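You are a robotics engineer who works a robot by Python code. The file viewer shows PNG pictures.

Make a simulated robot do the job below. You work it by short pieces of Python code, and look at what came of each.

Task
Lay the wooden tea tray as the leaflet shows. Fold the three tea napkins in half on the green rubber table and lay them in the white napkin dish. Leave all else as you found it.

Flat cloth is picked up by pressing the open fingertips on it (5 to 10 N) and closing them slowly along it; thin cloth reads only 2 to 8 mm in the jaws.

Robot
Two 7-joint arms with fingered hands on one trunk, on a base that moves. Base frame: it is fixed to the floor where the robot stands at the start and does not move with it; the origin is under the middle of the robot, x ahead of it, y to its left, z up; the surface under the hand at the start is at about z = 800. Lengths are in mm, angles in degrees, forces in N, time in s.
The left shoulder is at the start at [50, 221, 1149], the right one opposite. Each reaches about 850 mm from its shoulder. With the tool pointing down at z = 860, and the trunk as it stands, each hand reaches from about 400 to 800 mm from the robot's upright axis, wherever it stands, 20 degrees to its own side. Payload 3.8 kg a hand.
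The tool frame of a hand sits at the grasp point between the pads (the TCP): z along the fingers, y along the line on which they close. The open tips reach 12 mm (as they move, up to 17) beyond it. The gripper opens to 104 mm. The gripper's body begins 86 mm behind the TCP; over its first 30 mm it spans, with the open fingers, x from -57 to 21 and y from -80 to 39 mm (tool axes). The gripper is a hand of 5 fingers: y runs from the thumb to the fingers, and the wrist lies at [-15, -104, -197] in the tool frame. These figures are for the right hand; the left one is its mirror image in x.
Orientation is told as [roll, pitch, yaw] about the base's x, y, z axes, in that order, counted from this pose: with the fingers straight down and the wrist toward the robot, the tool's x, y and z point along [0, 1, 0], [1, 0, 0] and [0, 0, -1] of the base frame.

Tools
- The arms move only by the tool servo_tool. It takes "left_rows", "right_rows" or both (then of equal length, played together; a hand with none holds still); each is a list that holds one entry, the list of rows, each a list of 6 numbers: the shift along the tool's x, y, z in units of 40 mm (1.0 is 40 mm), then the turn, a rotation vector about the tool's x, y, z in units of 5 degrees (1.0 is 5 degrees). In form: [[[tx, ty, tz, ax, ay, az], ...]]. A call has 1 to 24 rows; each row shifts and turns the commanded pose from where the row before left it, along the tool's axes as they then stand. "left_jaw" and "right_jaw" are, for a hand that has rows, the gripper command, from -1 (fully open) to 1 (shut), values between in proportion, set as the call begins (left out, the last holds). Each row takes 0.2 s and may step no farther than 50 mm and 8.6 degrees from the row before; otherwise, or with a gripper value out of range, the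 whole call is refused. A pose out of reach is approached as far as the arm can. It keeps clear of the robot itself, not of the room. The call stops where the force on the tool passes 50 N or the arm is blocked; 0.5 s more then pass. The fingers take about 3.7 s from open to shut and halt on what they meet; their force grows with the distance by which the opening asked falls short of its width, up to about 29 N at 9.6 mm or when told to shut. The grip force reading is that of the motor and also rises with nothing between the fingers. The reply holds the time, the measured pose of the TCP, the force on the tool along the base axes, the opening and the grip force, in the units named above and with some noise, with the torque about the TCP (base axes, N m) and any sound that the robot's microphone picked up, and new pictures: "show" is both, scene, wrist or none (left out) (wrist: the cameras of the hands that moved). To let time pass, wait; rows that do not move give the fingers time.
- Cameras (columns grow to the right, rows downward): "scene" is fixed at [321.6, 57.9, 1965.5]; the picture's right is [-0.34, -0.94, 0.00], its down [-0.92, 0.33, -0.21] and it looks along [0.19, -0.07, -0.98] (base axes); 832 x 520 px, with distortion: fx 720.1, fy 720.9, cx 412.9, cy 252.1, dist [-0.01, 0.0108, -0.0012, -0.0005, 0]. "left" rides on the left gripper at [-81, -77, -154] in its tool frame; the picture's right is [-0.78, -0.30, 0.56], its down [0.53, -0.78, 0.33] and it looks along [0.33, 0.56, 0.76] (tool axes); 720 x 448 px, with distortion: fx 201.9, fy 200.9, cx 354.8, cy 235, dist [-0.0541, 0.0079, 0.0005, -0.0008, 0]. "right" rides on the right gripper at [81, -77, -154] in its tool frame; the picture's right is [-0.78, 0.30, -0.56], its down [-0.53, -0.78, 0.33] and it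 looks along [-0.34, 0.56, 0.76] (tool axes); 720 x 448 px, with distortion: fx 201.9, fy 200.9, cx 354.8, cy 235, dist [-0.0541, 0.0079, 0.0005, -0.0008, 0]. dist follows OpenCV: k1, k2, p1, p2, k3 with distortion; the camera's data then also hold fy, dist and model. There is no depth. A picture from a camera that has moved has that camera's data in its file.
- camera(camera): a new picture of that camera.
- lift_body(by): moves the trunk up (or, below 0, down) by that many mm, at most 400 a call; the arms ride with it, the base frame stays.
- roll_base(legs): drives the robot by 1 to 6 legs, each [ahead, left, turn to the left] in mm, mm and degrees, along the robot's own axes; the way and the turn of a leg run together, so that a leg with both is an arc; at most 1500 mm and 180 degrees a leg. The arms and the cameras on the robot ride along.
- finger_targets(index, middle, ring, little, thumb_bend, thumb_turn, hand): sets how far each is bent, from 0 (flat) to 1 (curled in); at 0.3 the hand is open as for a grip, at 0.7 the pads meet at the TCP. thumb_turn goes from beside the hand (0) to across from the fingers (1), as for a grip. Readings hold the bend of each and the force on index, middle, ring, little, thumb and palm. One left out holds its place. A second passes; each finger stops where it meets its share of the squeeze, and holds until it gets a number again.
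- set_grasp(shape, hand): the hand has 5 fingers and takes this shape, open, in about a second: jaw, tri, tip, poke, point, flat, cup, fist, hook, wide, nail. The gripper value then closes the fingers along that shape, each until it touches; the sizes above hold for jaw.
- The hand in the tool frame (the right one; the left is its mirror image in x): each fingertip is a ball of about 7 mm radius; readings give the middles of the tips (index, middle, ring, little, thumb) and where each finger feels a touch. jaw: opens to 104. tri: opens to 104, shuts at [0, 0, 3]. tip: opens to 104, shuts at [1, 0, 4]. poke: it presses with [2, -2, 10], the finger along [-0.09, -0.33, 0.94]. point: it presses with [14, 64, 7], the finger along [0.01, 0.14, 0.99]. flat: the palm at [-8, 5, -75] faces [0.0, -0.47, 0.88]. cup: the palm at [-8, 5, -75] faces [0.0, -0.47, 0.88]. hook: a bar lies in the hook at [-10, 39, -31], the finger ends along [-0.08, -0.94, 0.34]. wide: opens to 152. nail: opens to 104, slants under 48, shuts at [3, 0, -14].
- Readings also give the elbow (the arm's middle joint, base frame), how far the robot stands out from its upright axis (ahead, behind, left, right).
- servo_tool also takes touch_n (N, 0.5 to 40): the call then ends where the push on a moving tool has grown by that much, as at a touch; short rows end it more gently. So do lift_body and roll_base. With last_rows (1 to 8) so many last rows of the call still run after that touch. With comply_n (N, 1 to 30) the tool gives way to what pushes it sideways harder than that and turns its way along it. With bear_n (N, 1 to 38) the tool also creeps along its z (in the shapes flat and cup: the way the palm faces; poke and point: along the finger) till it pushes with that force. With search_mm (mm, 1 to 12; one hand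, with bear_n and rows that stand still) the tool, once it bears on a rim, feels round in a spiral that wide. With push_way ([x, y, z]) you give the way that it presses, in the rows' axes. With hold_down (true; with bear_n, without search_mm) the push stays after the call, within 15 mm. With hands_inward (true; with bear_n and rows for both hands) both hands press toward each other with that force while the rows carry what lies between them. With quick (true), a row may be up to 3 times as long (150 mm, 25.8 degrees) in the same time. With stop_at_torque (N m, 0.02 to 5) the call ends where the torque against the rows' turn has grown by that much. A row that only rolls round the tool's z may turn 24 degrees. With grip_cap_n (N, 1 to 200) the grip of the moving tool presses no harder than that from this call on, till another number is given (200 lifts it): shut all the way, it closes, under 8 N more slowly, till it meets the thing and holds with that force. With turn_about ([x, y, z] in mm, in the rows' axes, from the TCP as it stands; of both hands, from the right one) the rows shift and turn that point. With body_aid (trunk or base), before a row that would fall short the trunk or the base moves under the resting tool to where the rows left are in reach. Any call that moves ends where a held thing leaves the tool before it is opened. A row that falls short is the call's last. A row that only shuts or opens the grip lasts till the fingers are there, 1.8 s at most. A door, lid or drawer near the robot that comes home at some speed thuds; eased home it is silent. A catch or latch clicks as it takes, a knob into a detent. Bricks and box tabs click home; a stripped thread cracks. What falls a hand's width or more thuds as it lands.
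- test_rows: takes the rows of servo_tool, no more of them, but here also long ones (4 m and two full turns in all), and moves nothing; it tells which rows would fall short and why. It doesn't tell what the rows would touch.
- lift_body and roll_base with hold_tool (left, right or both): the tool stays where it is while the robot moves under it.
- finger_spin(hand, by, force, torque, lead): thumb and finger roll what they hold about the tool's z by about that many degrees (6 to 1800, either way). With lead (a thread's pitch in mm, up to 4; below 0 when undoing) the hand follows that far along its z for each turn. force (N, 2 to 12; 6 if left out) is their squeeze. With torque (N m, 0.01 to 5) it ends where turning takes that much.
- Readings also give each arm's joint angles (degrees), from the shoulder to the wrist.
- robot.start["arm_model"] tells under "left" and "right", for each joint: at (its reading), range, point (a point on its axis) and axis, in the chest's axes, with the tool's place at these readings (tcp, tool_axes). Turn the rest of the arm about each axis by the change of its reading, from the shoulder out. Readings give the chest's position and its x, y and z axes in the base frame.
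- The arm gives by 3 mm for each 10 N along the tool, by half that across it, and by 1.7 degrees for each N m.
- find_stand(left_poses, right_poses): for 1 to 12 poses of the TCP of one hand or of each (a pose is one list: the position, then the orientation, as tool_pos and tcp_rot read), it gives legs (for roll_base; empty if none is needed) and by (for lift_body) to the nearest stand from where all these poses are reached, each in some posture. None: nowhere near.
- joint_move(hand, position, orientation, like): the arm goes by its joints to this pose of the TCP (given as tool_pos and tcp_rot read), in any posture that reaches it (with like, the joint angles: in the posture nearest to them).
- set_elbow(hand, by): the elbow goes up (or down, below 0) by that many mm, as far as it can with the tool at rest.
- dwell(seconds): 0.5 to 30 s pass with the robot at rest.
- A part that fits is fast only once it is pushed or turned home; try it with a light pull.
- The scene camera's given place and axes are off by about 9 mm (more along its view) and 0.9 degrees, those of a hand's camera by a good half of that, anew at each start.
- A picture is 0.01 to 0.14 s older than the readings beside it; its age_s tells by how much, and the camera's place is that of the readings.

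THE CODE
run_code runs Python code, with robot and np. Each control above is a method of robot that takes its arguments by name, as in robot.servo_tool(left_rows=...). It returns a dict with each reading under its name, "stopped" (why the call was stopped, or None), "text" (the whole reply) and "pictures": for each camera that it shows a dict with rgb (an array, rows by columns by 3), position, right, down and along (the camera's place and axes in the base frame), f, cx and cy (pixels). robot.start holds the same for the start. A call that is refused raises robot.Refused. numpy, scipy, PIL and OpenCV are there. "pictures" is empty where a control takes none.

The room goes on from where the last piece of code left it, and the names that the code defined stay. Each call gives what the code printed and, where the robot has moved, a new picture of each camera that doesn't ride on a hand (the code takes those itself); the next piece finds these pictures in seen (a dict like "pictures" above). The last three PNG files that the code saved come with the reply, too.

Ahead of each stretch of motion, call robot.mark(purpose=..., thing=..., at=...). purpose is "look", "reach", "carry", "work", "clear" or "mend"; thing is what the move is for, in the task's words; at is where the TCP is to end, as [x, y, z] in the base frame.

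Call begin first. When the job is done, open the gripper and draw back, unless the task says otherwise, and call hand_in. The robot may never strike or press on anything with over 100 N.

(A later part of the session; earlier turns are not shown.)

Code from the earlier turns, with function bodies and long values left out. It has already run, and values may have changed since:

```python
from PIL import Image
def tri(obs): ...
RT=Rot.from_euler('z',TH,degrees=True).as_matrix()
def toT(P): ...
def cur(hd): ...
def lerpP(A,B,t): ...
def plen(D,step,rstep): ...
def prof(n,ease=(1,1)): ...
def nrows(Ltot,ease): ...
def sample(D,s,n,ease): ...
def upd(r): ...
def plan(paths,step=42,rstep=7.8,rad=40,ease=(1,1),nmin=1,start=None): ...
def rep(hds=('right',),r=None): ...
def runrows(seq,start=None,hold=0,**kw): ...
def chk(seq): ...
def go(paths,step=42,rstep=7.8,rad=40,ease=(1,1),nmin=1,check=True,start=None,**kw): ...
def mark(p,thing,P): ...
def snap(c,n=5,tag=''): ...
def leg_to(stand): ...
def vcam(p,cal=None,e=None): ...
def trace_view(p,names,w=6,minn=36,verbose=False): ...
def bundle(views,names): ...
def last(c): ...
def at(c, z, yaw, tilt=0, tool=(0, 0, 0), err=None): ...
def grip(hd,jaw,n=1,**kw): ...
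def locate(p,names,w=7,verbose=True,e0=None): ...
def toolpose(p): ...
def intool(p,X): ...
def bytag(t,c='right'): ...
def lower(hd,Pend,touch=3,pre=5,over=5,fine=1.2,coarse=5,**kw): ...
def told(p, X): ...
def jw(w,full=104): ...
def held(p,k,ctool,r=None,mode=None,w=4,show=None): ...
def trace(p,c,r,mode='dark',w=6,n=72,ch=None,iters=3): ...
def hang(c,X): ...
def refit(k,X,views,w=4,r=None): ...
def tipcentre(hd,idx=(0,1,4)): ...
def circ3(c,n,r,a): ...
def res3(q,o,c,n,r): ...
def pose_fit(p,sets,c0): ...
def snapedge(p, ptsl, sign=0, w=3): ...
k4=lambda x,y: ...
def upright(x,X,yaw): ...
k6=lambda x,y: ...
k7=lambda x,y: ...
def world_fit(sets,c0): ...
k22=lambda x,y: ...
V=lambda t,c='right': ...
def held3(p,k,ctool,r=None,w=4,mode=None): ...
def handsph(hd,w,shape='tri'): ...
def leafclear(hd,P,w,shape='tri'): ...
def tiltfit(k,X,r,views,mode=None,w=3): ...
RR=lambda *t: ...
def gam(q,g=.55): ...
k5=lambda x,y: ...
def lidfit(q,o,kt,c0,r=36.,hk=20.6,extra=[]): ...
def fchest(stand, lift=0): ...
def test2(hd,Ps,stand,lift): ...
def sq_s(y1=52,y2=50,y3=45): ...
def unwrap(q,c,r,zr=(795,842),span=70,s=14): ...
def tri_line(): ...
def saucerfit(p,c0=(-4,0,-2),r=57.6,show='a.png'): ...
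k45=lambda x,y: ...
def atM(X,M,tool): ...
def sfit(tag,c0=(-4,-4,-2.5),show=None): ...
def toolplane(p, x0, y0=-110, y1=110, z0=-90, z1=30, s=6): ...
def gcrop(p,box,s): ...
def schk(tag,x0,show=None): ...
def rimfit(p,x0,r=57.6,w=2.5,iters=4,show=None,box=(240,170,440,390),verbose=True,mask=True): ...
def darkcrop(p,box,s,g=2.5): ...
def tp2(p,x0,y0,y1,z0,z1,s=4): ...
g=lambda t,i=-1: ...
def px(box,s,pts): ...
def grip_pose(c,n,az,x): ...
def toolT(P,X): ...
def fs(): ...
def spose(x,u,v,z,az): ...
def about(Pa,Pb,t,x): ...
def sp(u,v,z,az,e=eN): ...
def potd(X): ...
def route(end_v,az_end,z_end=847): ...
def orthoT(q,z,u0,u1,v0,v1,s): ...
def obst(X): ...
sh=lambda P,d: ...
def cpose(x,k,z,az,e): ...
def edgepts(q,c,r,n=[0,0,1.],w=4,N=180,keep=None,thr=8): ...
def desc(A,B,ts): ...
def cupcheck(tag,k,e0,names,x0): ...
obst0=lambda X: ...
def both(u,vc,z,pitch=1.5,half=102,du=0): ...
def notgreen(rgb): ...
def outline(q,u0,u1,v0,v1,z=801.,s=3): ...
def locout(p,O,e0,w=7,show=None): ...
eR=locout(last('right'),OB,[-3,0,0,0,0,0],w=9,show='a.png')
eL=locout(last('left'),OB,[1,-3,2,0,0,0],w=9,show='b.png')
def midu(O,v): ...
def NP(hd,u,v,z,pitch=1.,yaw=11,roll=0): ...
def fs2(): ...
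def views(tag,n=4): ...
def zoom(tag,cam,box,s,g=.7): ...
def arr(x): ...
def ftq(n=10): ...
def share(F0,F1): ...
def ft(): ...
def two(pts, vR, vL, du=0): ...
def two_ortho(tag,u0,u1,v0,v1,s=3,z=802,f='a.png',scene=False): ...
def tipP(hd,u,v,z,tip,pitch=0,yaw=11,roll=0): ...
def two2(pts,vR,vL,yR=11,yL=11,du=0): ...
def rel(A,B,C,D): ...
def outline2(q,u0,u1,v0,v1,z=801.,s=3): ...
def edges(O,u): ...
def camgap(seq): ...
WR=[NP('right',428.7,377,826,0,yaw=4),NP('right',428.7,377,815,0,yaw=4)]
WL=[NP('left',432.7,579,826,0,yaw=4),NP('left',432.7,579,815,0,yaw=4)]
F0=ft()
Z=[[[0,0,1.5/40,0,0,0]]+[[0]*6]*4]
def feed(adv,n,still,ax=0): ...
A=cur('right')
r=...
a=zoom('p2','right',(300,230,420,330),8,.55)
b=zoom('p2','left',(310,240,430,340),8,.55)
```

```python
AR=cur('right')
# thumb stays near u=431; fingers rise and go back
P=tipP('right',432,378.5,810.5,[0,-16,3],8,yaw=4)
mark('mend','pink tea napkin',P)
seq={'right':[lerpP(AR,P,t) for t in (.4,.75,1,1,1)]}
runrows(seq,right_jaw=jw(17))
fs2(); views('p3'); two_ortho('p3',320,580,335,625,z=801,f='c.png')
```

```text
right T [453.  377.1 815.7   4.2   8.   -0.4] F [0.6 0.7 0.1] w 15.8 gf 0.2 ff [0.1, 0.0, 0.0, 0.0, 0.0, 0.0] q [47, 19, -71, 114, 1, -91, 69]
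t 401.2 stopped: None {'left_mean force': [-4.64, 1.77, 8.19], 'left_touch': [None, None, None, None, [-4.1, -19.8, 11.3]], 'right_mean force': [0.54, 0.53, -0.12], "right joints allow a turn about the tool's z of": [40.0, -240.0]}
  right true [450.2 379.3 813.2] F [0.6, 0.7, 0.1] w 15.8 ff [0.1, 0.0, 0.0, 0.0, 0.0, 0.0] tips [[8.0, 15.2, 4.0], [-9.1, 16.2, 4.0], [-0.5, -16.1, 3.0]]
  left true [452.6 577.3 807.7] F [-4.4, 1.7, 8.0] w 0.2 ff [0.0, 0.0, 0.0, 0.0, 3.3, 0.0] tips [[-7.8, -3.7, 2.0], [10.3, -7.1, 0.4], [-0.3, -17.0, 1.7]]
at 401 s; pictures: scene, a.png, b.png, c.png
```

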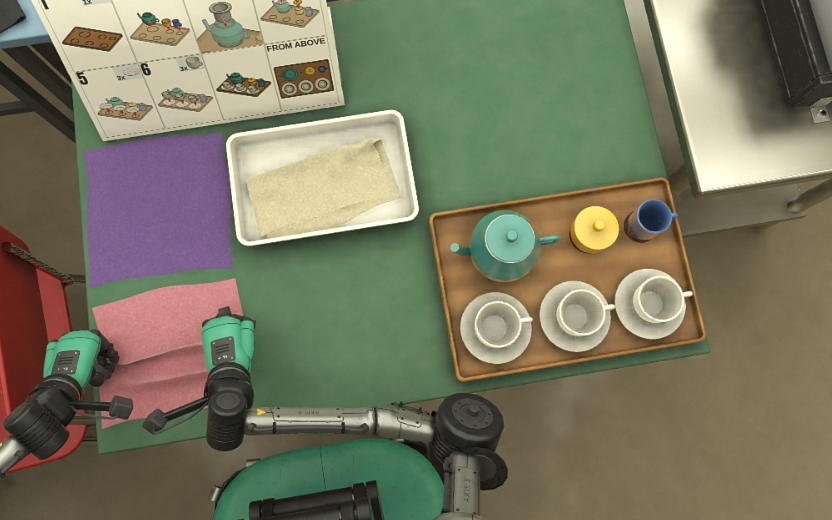

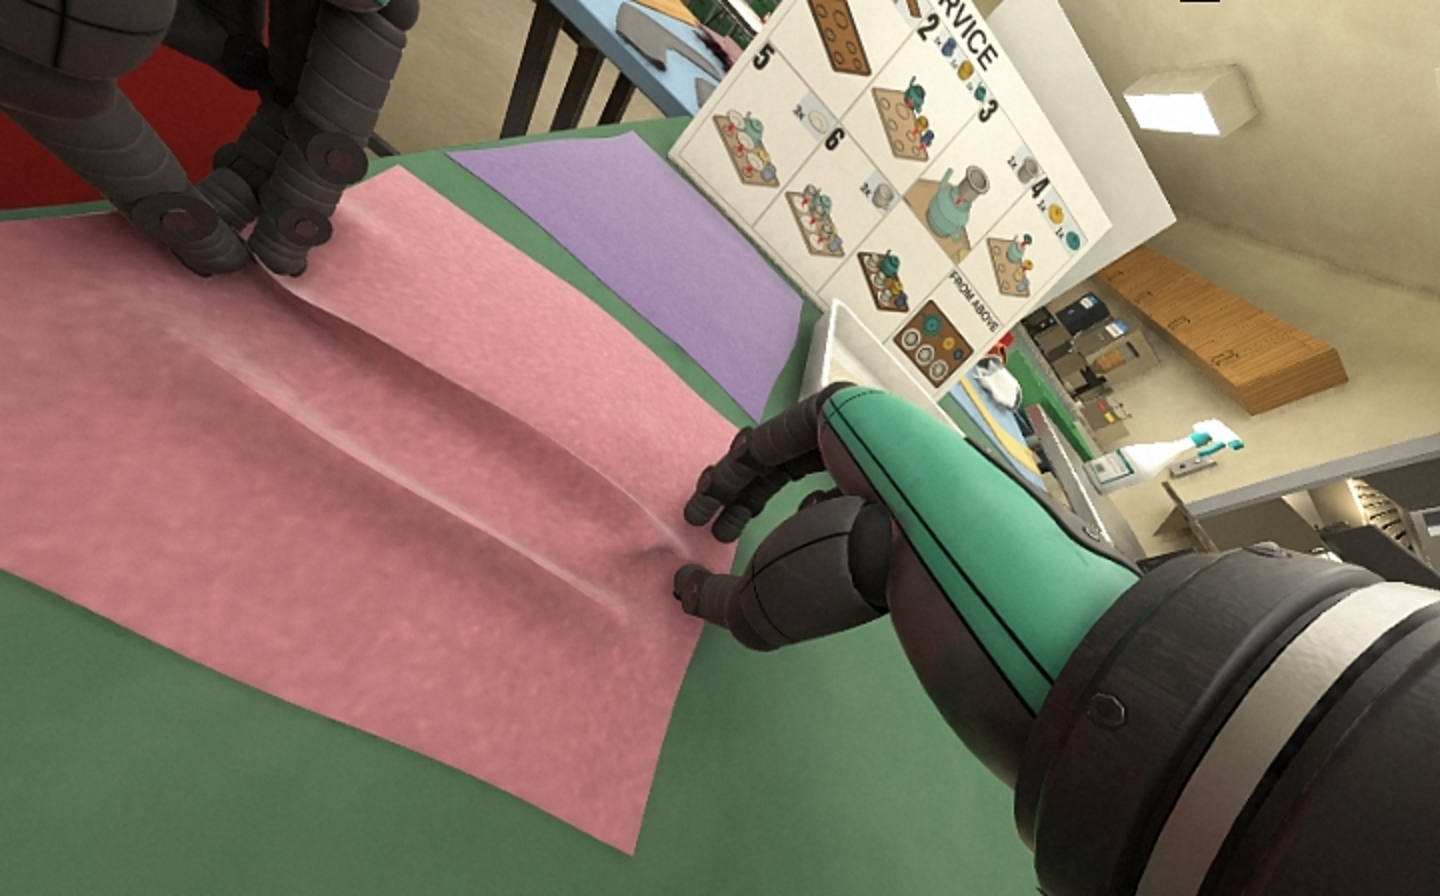

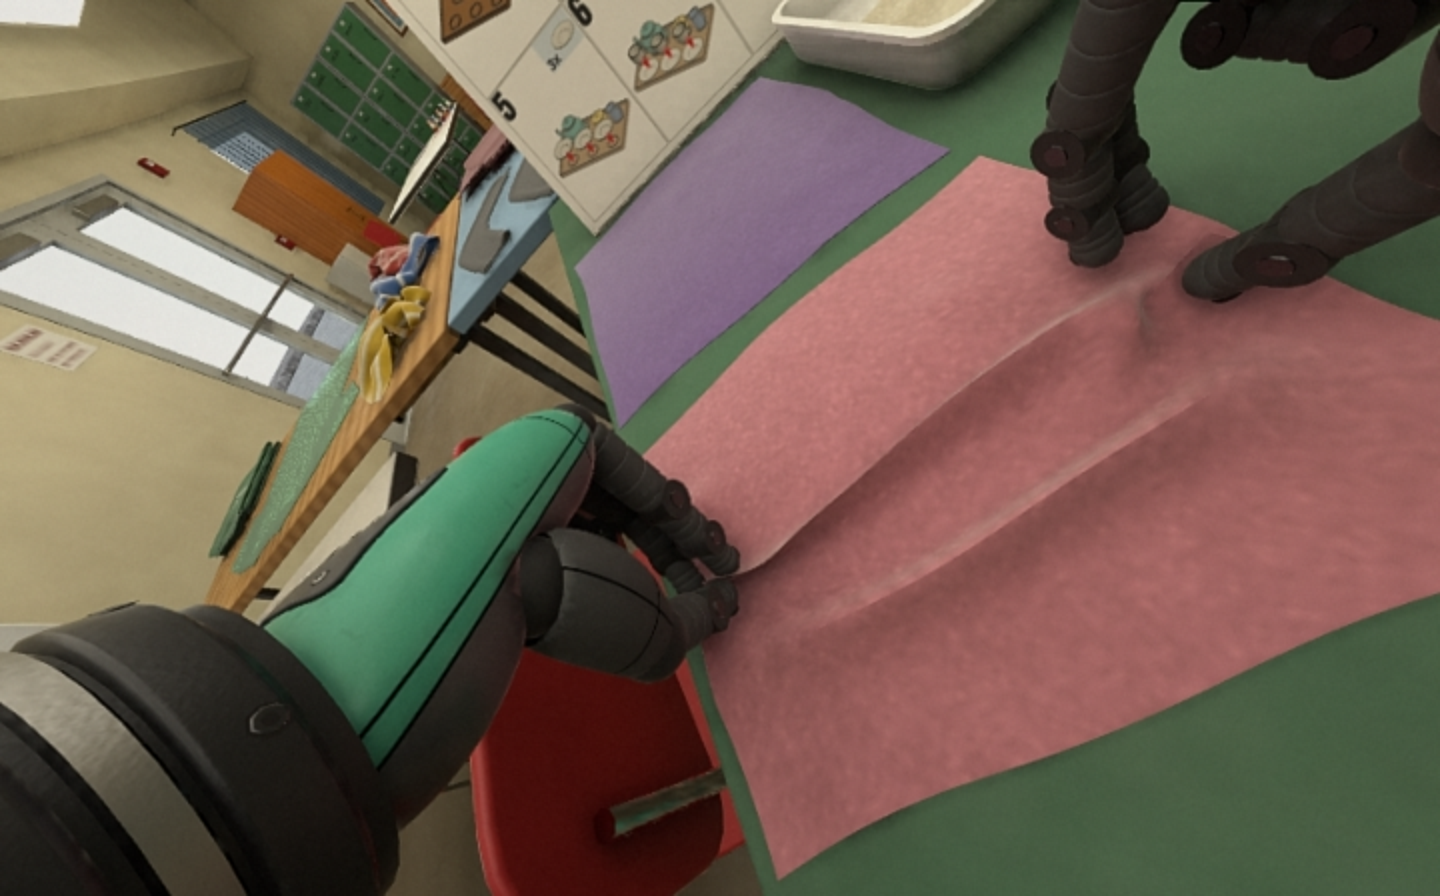

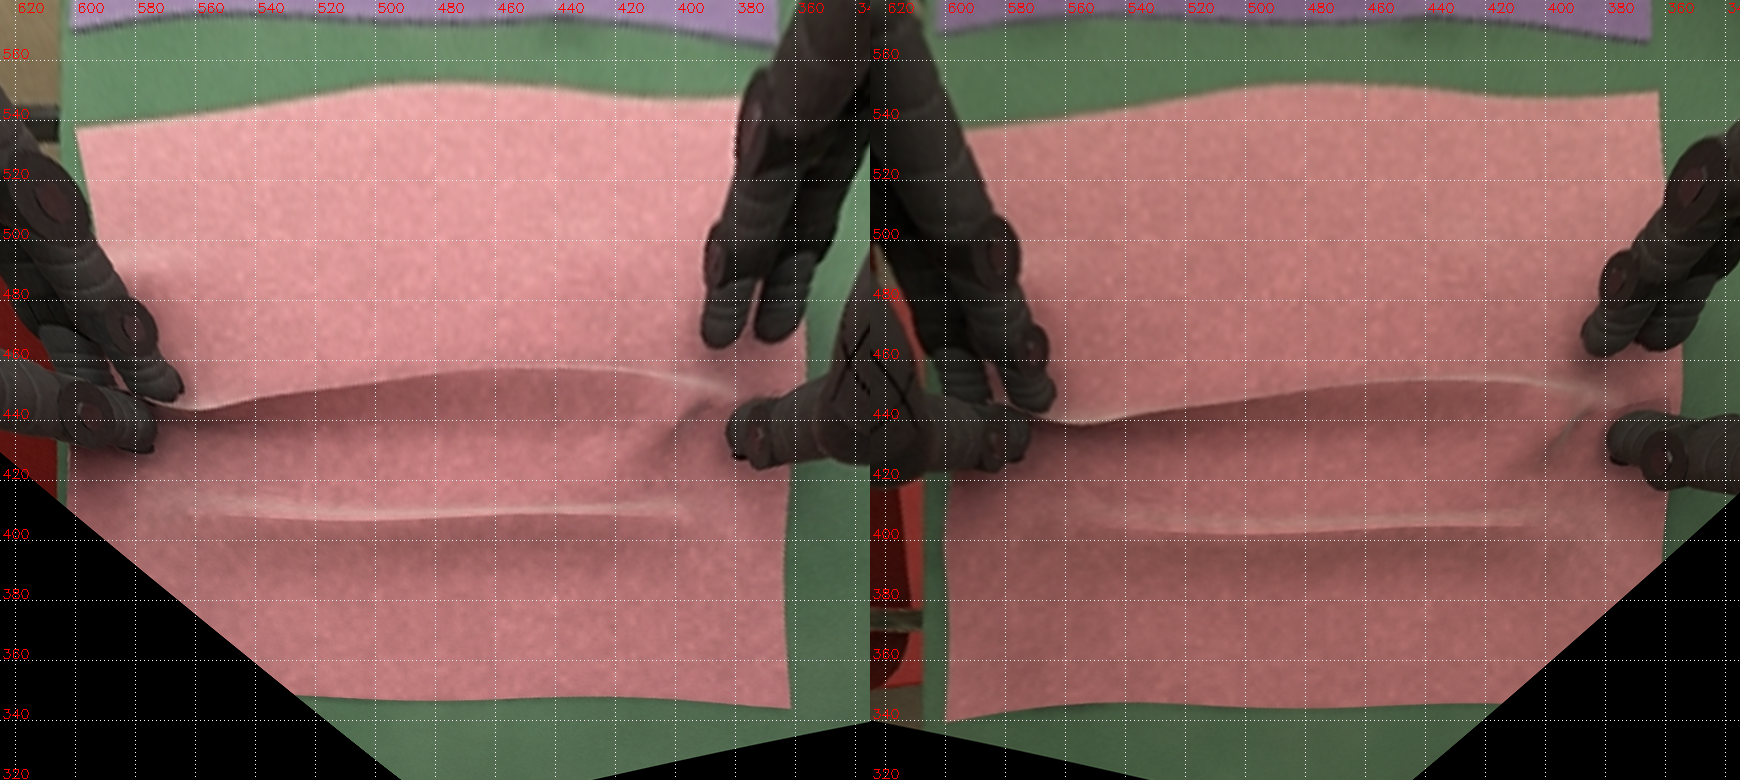

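```python
PR=NP('right',447,379,840,0,yaw=4); PL=NP('left',452,578,842,0,yaw=4)
mark('mend','pink tea napkin',PR)
go({'right':[PR],'left':[PL]},step=8,right_jaw=jw(36))
fs2(); views('p4'); two_ortho('p4',320,580,335,625,z=801,f='c.png')
```

```text
right T [449.3 376.2 842.4   3.8   0.2   0.5] F [0.4 0.5 0. ] w 33.6 gf 0.0 ff [0.1, 0.0, 0.0, 0.1, 0.0, 0.0] q [48, 17, -65, 114, 11, -97, 65]
left T [450.8 578.5 840.7  -3.6  -0.    0. ] F [ 0.   0.  -0.1] w 0.0 gf 12.2 ff [0.1, 0.0, 0.0, 0.0, 0.0, 0.0] q [61, 80, -74, 132, 40, -57, 61]
t 403.8 stopped: None {"left joints allow a turn about the tool's z of": [220.0, -110.0], "right joints allow a turn about the tool's z of": [30.0, -230.0]}
  right true [446.5 378.4 839.9] F [0.4, 0.5, 0.0] w 33.6 ff [0.1, 0.0, 0.0, 0.1, 0.0, 0.0] tips [[8.2, 25.4, 3.7], [-9.7, 25.0, 4.3], [0.3, -26.0, 3.0]]
  left true [453.4 578.2 839.6] F [0.0, 0.0, -0.1] w 0.0 ff [0.1, 0.0, 0.0, 0.0, 0.0, 0.0] tips [[-7.6, -3.1, 2.3], [10.7, -6.1, 0.6], [-1.0, -14.6, 2.3]]
at 404 s; pictures: scene, a.png, b.png, c.png
```

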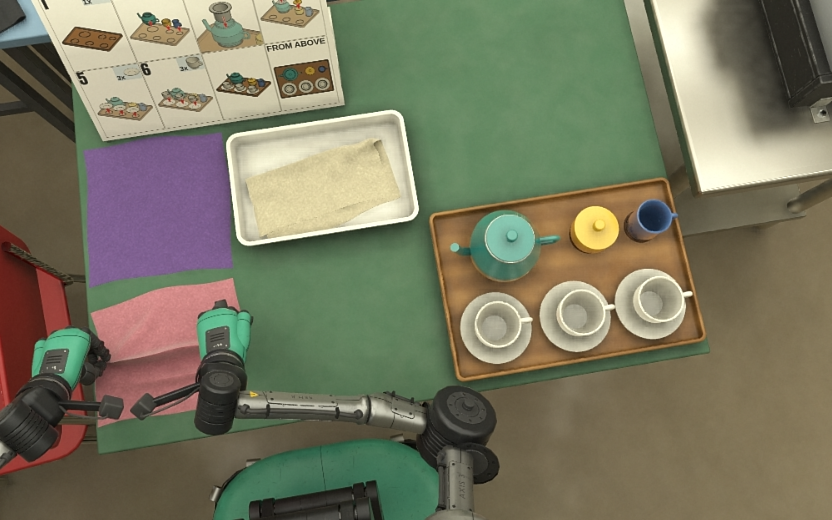

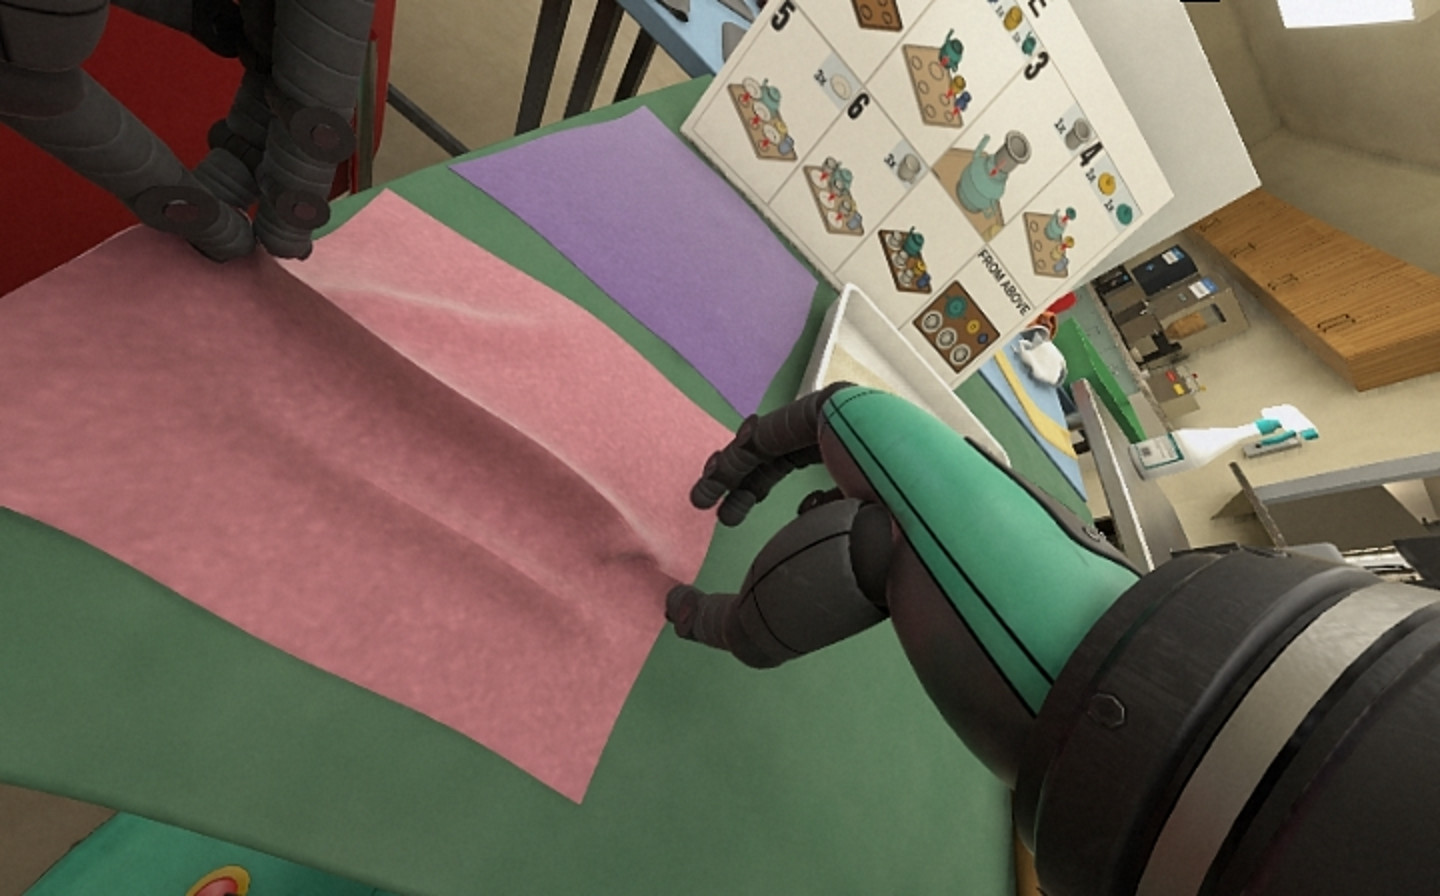

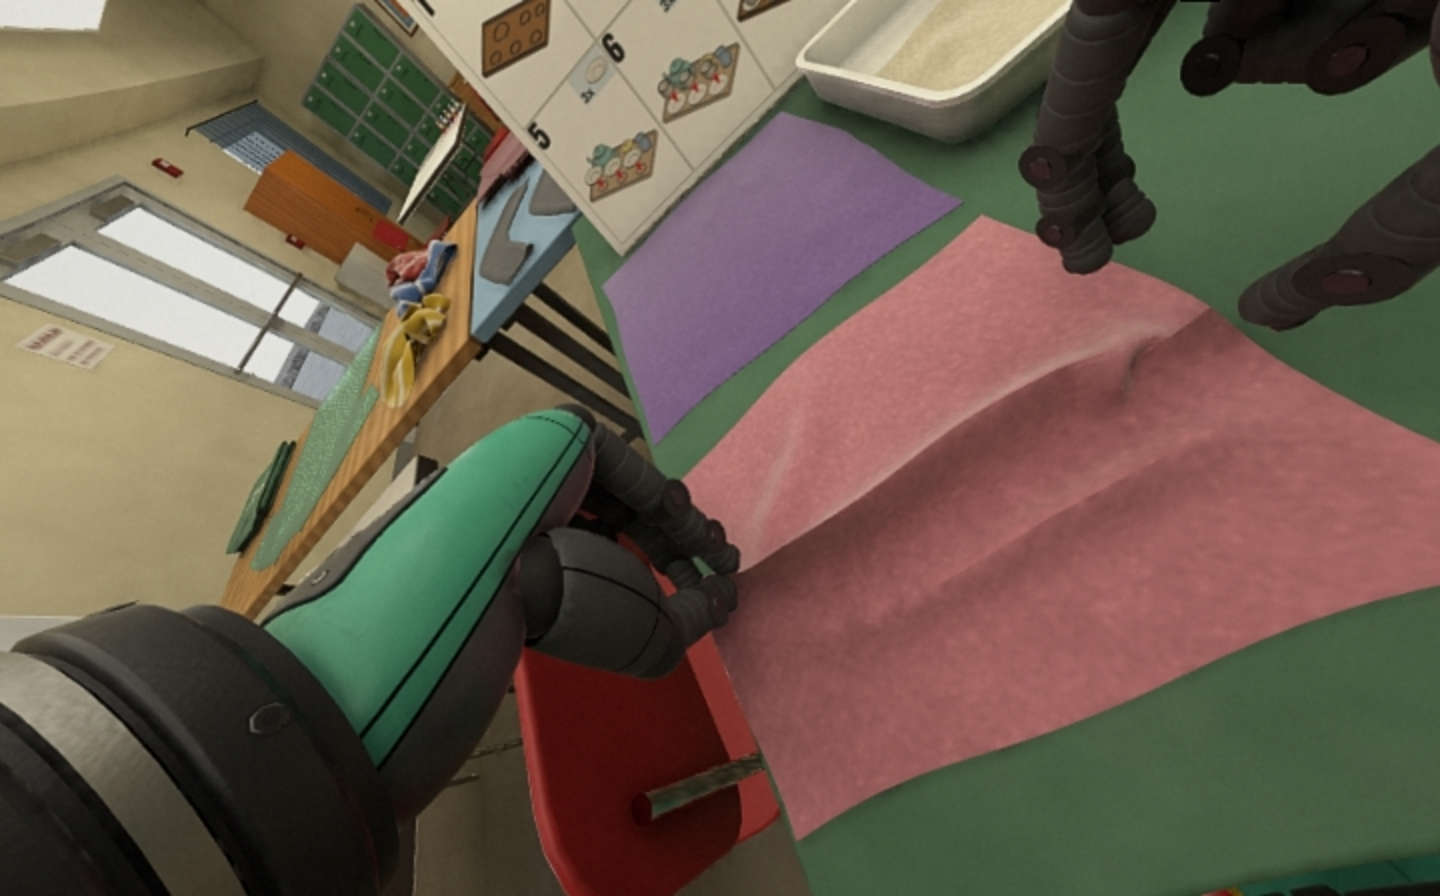

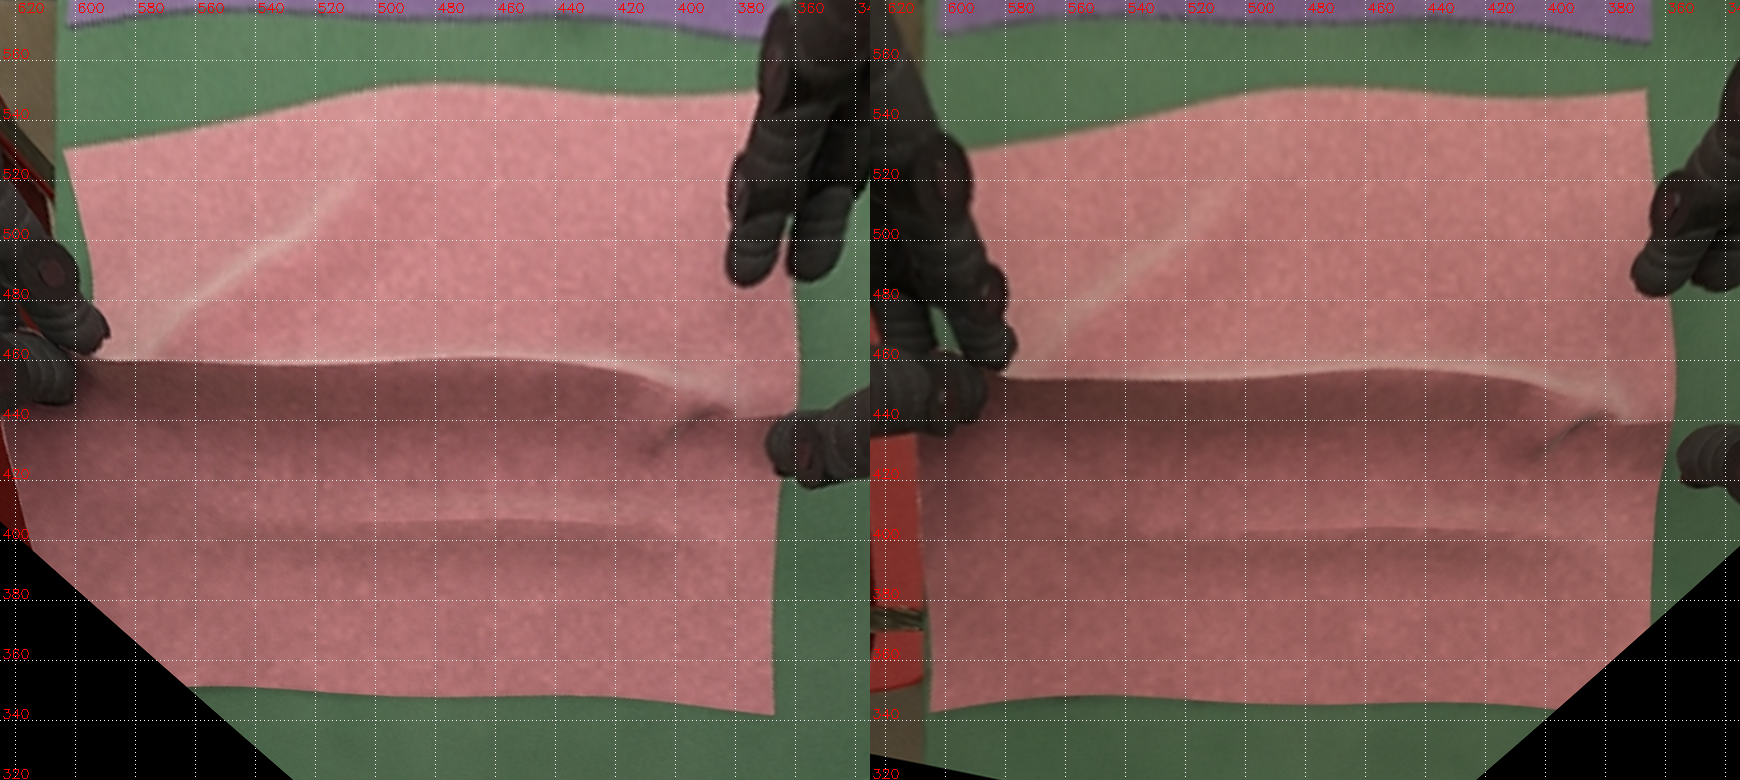

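```python
import inspect
views('q0')
two_ortho('q0',320,580,330,640,s=3,z=802,f='c.png')
```

```text
at 404 s; pictures: a.png, b.png, c.png
```

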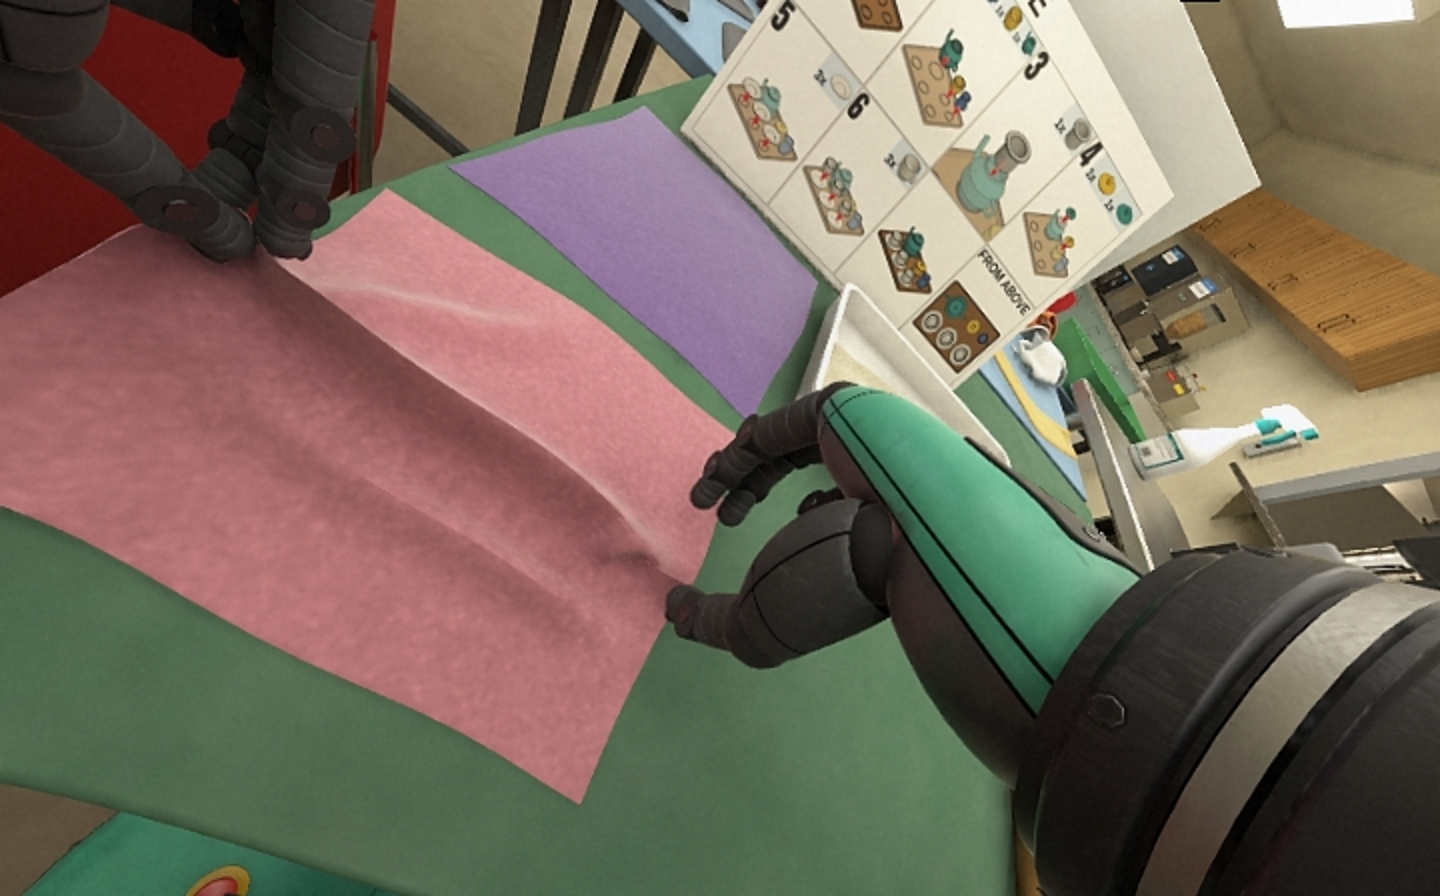

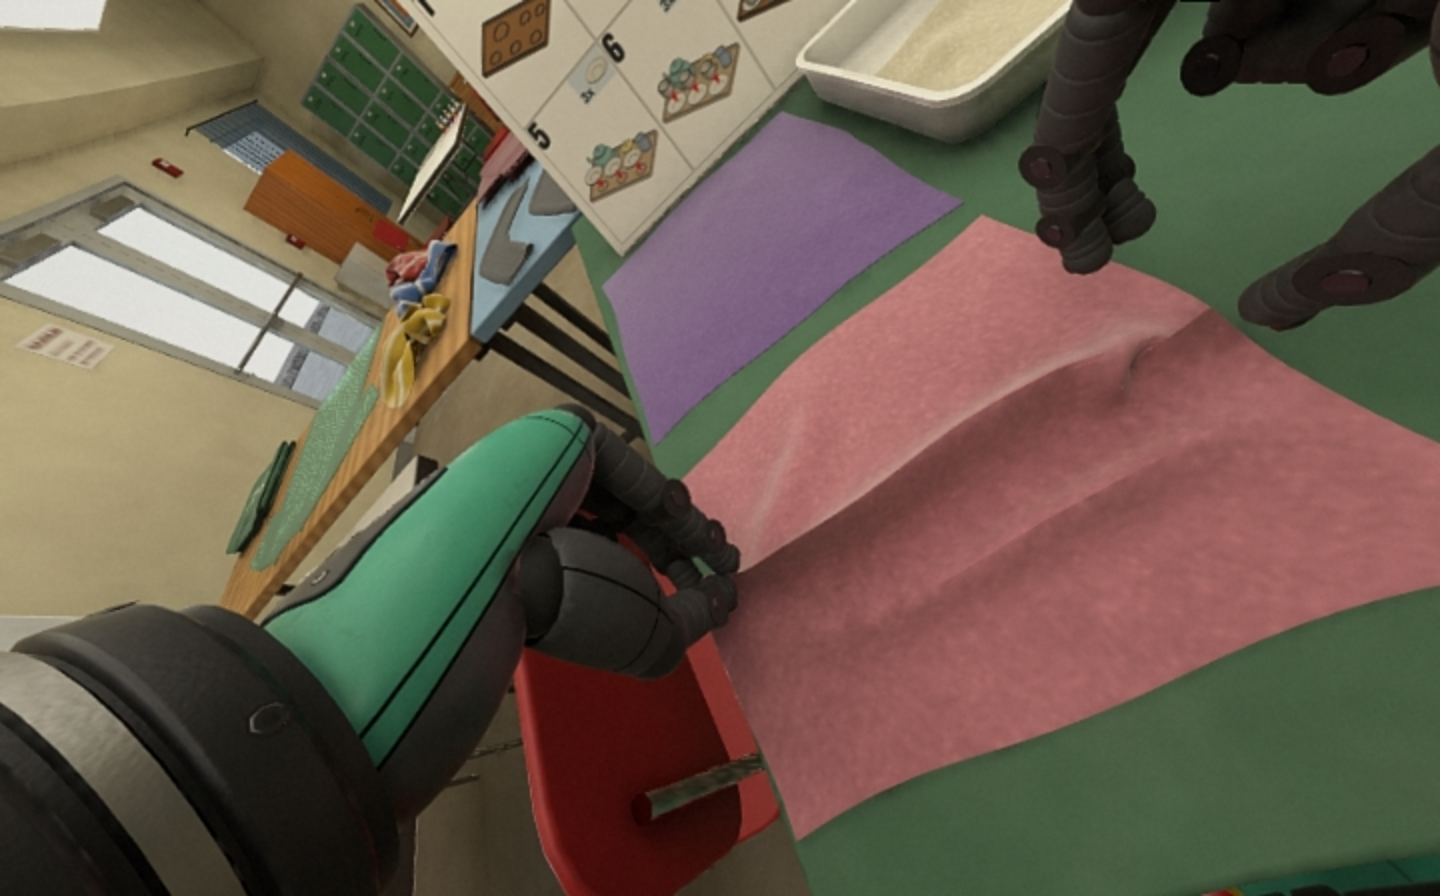

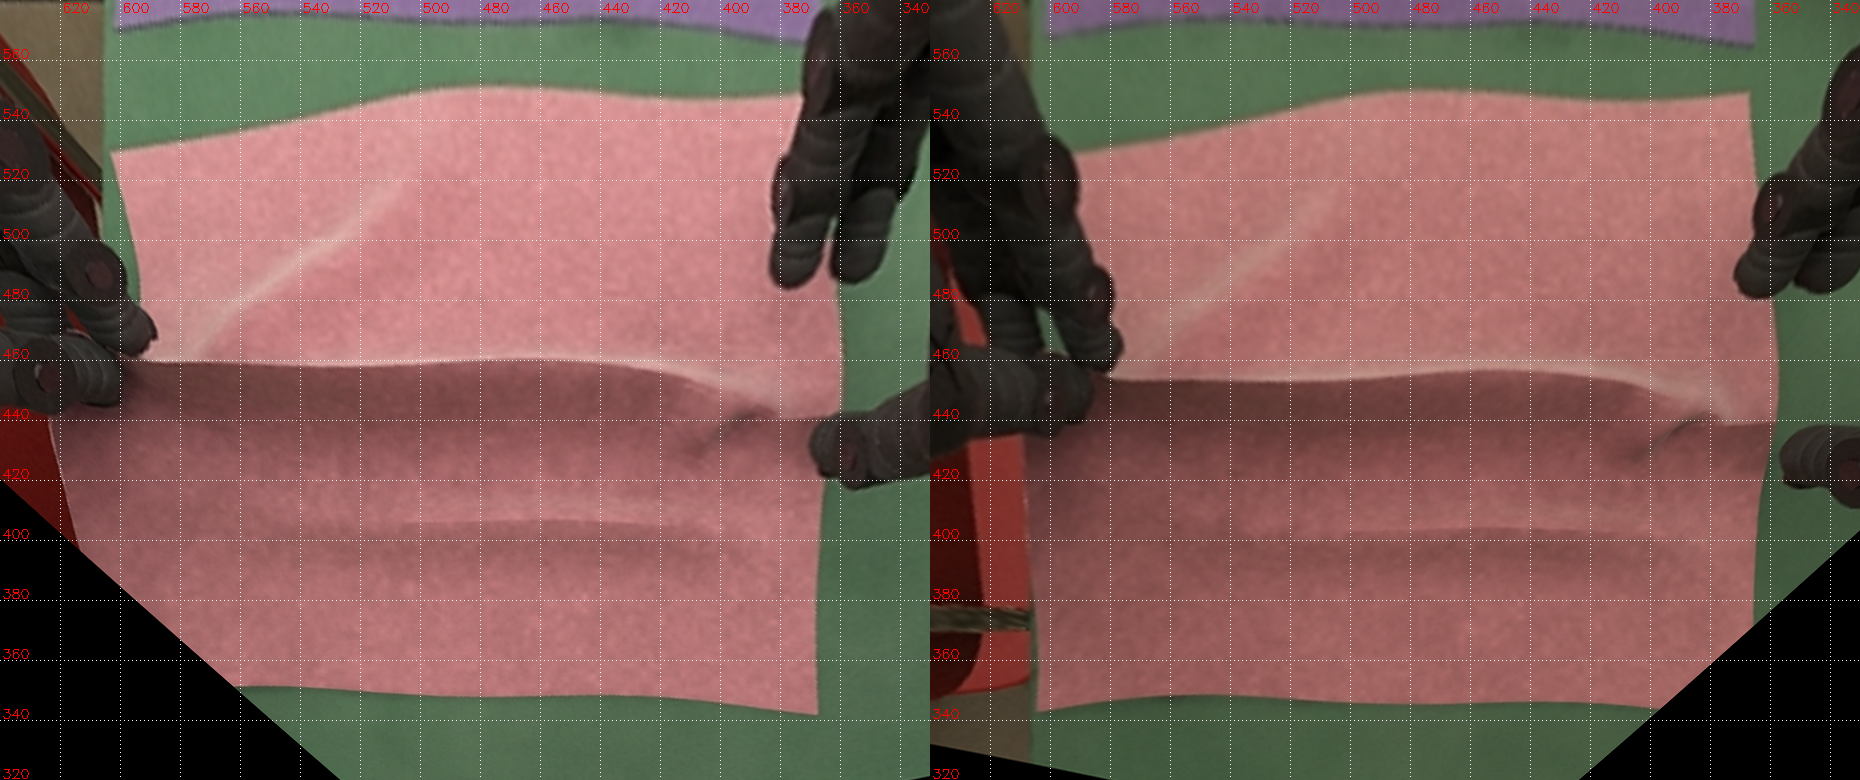

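```python
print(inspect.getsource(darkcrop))
a=zoom('q0','right',(260,220,380,340),8,.8); b=zoom('q0','left',(520,120,640,240),8,.8)
print(type(a))
im=Image.new('RGB',(1920,960)); 
im.paste(a if isinstance(a,Image.Image) else Image.fromarray(a),(0,0)); im.paste(b if isinstance(b,Image.Image) else Image.fromarray(b),(960,0)); im.save('a.png')
fs2()
```

```text
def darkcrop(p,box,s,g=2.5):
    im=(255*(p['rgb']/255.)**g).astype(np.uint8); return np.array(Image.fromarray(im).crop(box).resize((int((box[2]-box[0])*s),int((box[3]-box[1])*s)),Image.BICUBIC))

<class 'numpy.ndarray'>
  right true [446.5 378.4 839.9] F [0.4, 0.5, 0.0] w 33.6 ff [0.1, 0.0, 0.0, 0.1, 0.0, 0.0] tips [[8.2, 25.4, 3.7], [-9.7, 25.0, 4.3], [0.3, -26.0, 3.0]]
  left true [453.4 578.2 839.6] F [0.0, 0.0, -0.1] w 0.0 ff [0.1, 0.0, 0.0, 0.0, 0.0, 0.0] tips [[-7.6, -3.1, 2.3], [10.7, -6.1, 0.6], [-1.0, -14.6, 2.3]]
at 404 s; pictures: a.png
```

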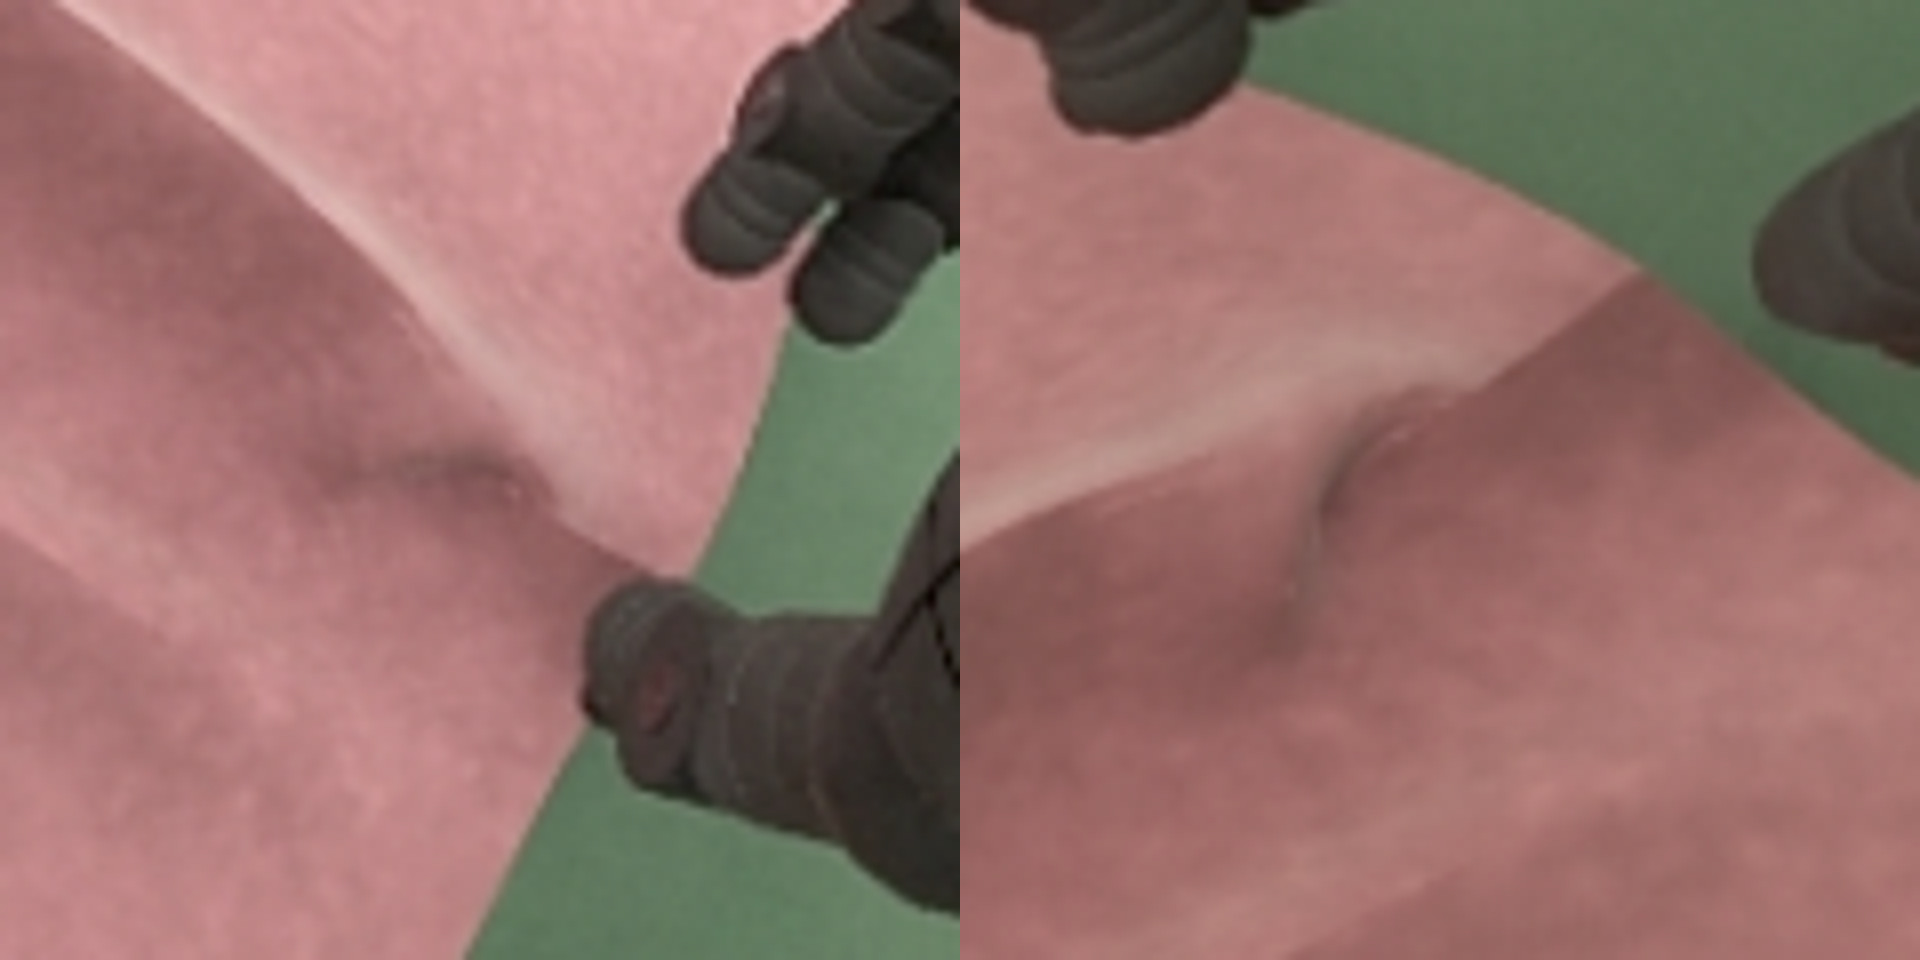

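```python
qR=vcam(bytag('q0','right'),None,eR); qL=vcam(bytag('q0','left'),None,eL)
for pr,pl in [((346.4,292.0),(604.75,153.0)),((327.6,283.3),(584.5,168.0)),((260+510/8-.5,220+490/8-.5),(520+(1400-960)/8-.5,120+432/8-.5)),((260+345/8-.5,220+470/8-.5),(520+(1290-960)/8-.5,120+640/8-.5))]:
    X=tri([(qR,pr),(qL,pl)]); 
    X0=X[0] if isinstance(X,tuple) else X
    print(np.round(RT.T@X0,1), X[1:] if isinstance(X,tuple) else '')
two_ortho('q0',400,500,340,480,s=6,z=812,f='c.png')
```

```text
[437.9 364.5 811.8] ([array([-1.2,  1.2]), array([-1. , -2.1])],)
[430.4 391.1 826.8] ([array([-0.3,  0.3]), array([-0.2, -0.4])],)
[432.8 393.7 820.6] ([array([-0.1,  0.1]), array([-0.1, -0.2])],)
[424.7 410.9 817. ] ([array([-1.1,  1. ]), array([-0.9, -1.6])],)
at 404 s; pictures: c.png
```

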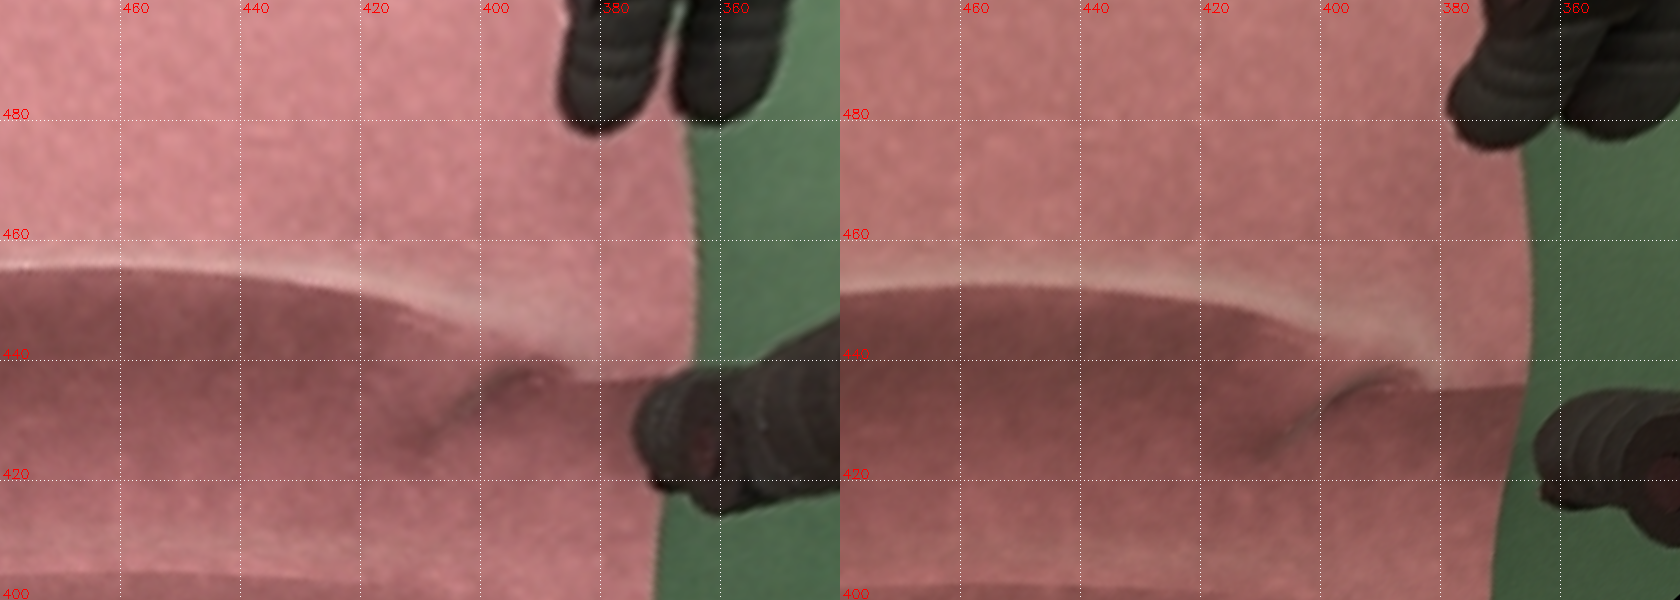

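```python
PR=NP('right',444,383,811,0,yaw=5)
mark('reach','pink tea napkin',PR)
F0=ft()
seq=plan({'right':[NP('right',444,383,826,0,yaw=5),NP('right',444,383,814,0,yaw=5)]},step=12)
print(len(seq['right']), camgap({'right':seq['right'],'left':[cur('left')]*len(seq['right'])}))
r=runrows(seq,right_jaw=jw(31))
r=upd(robot.servo_tool(right_rows=[[[0]*6]*4],bear_n=4.5)); rep(['right'],r); share({'right':F0['right']},ft()); fs2()
views('q1'); two_ortho('q1',320,580,330,640,s=3,z=802,f='c.png')
```

```text
5 [49, 49, 50, 52, 53]
right T [446.6 381.2 816.1   4.9   0.   -0.1] F [0.8 0.6 0. ] w 30.6 gf 0.1 ff [0.0, 0.1, 0.0, 0.0, 0.0, 0.0] q [48, 17, -68, 112, 10, -94, 66]
t 405.3 stopped: None {"right joints allow a turn about the tool's z of": [40.0, -230.0]}
right T [447.3 381.1 812.5   4.9   0.2   0. ] F [-0.2 -0.4  5.9] w 30.7 gf 0.1 ff [0.0, 0.1, 0.0, 0.0, 0.0, 0.1] q [47, 17, -68, 111, 10, -93, 66]
t 406.3 stopped: None {'left_mean force': [-0.09, 0.13, 0.12], 'right_mean force': [0.5, 0.49, 1.15], "right joints allow a turn about the tool's z of": [40.0, -230.0]}
right F tool [-1.  -0.5 -5.9] contact x,y 1.6 -17.9 T [447.3 381.1 812.5   4.9   0.2   0. ] tips [[7.4, 22.1, 3.9], [-8.4, 23.0, 4.1], [-0.2, -24.9, 3.2]]
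  right true [444.5 383.4 810. ] F [-0.2, -0.4, 5.9] w 30.7 ff [0.0, 0.1, 0.0, 0.0, 0.0, 0.1] tips [[7.4, 22.1, 3.9], [-8.4, 23.0, 4.1], [-0.2, -24.9, 3.2]]
  left true [453.  578.2 839.8] F [-0.3, 0.2, 0.1] w 0.0 ff [0.0, 0.0, 0.0, 0.0, 0.0, 0.1] tips [[-7.6, -3.1, 2.3], [10.7, -6.1, 0.6], [-1.0, -14.6, 2.3]]
at 406 s; pictures: scene, a.png, b.png, c.png
```

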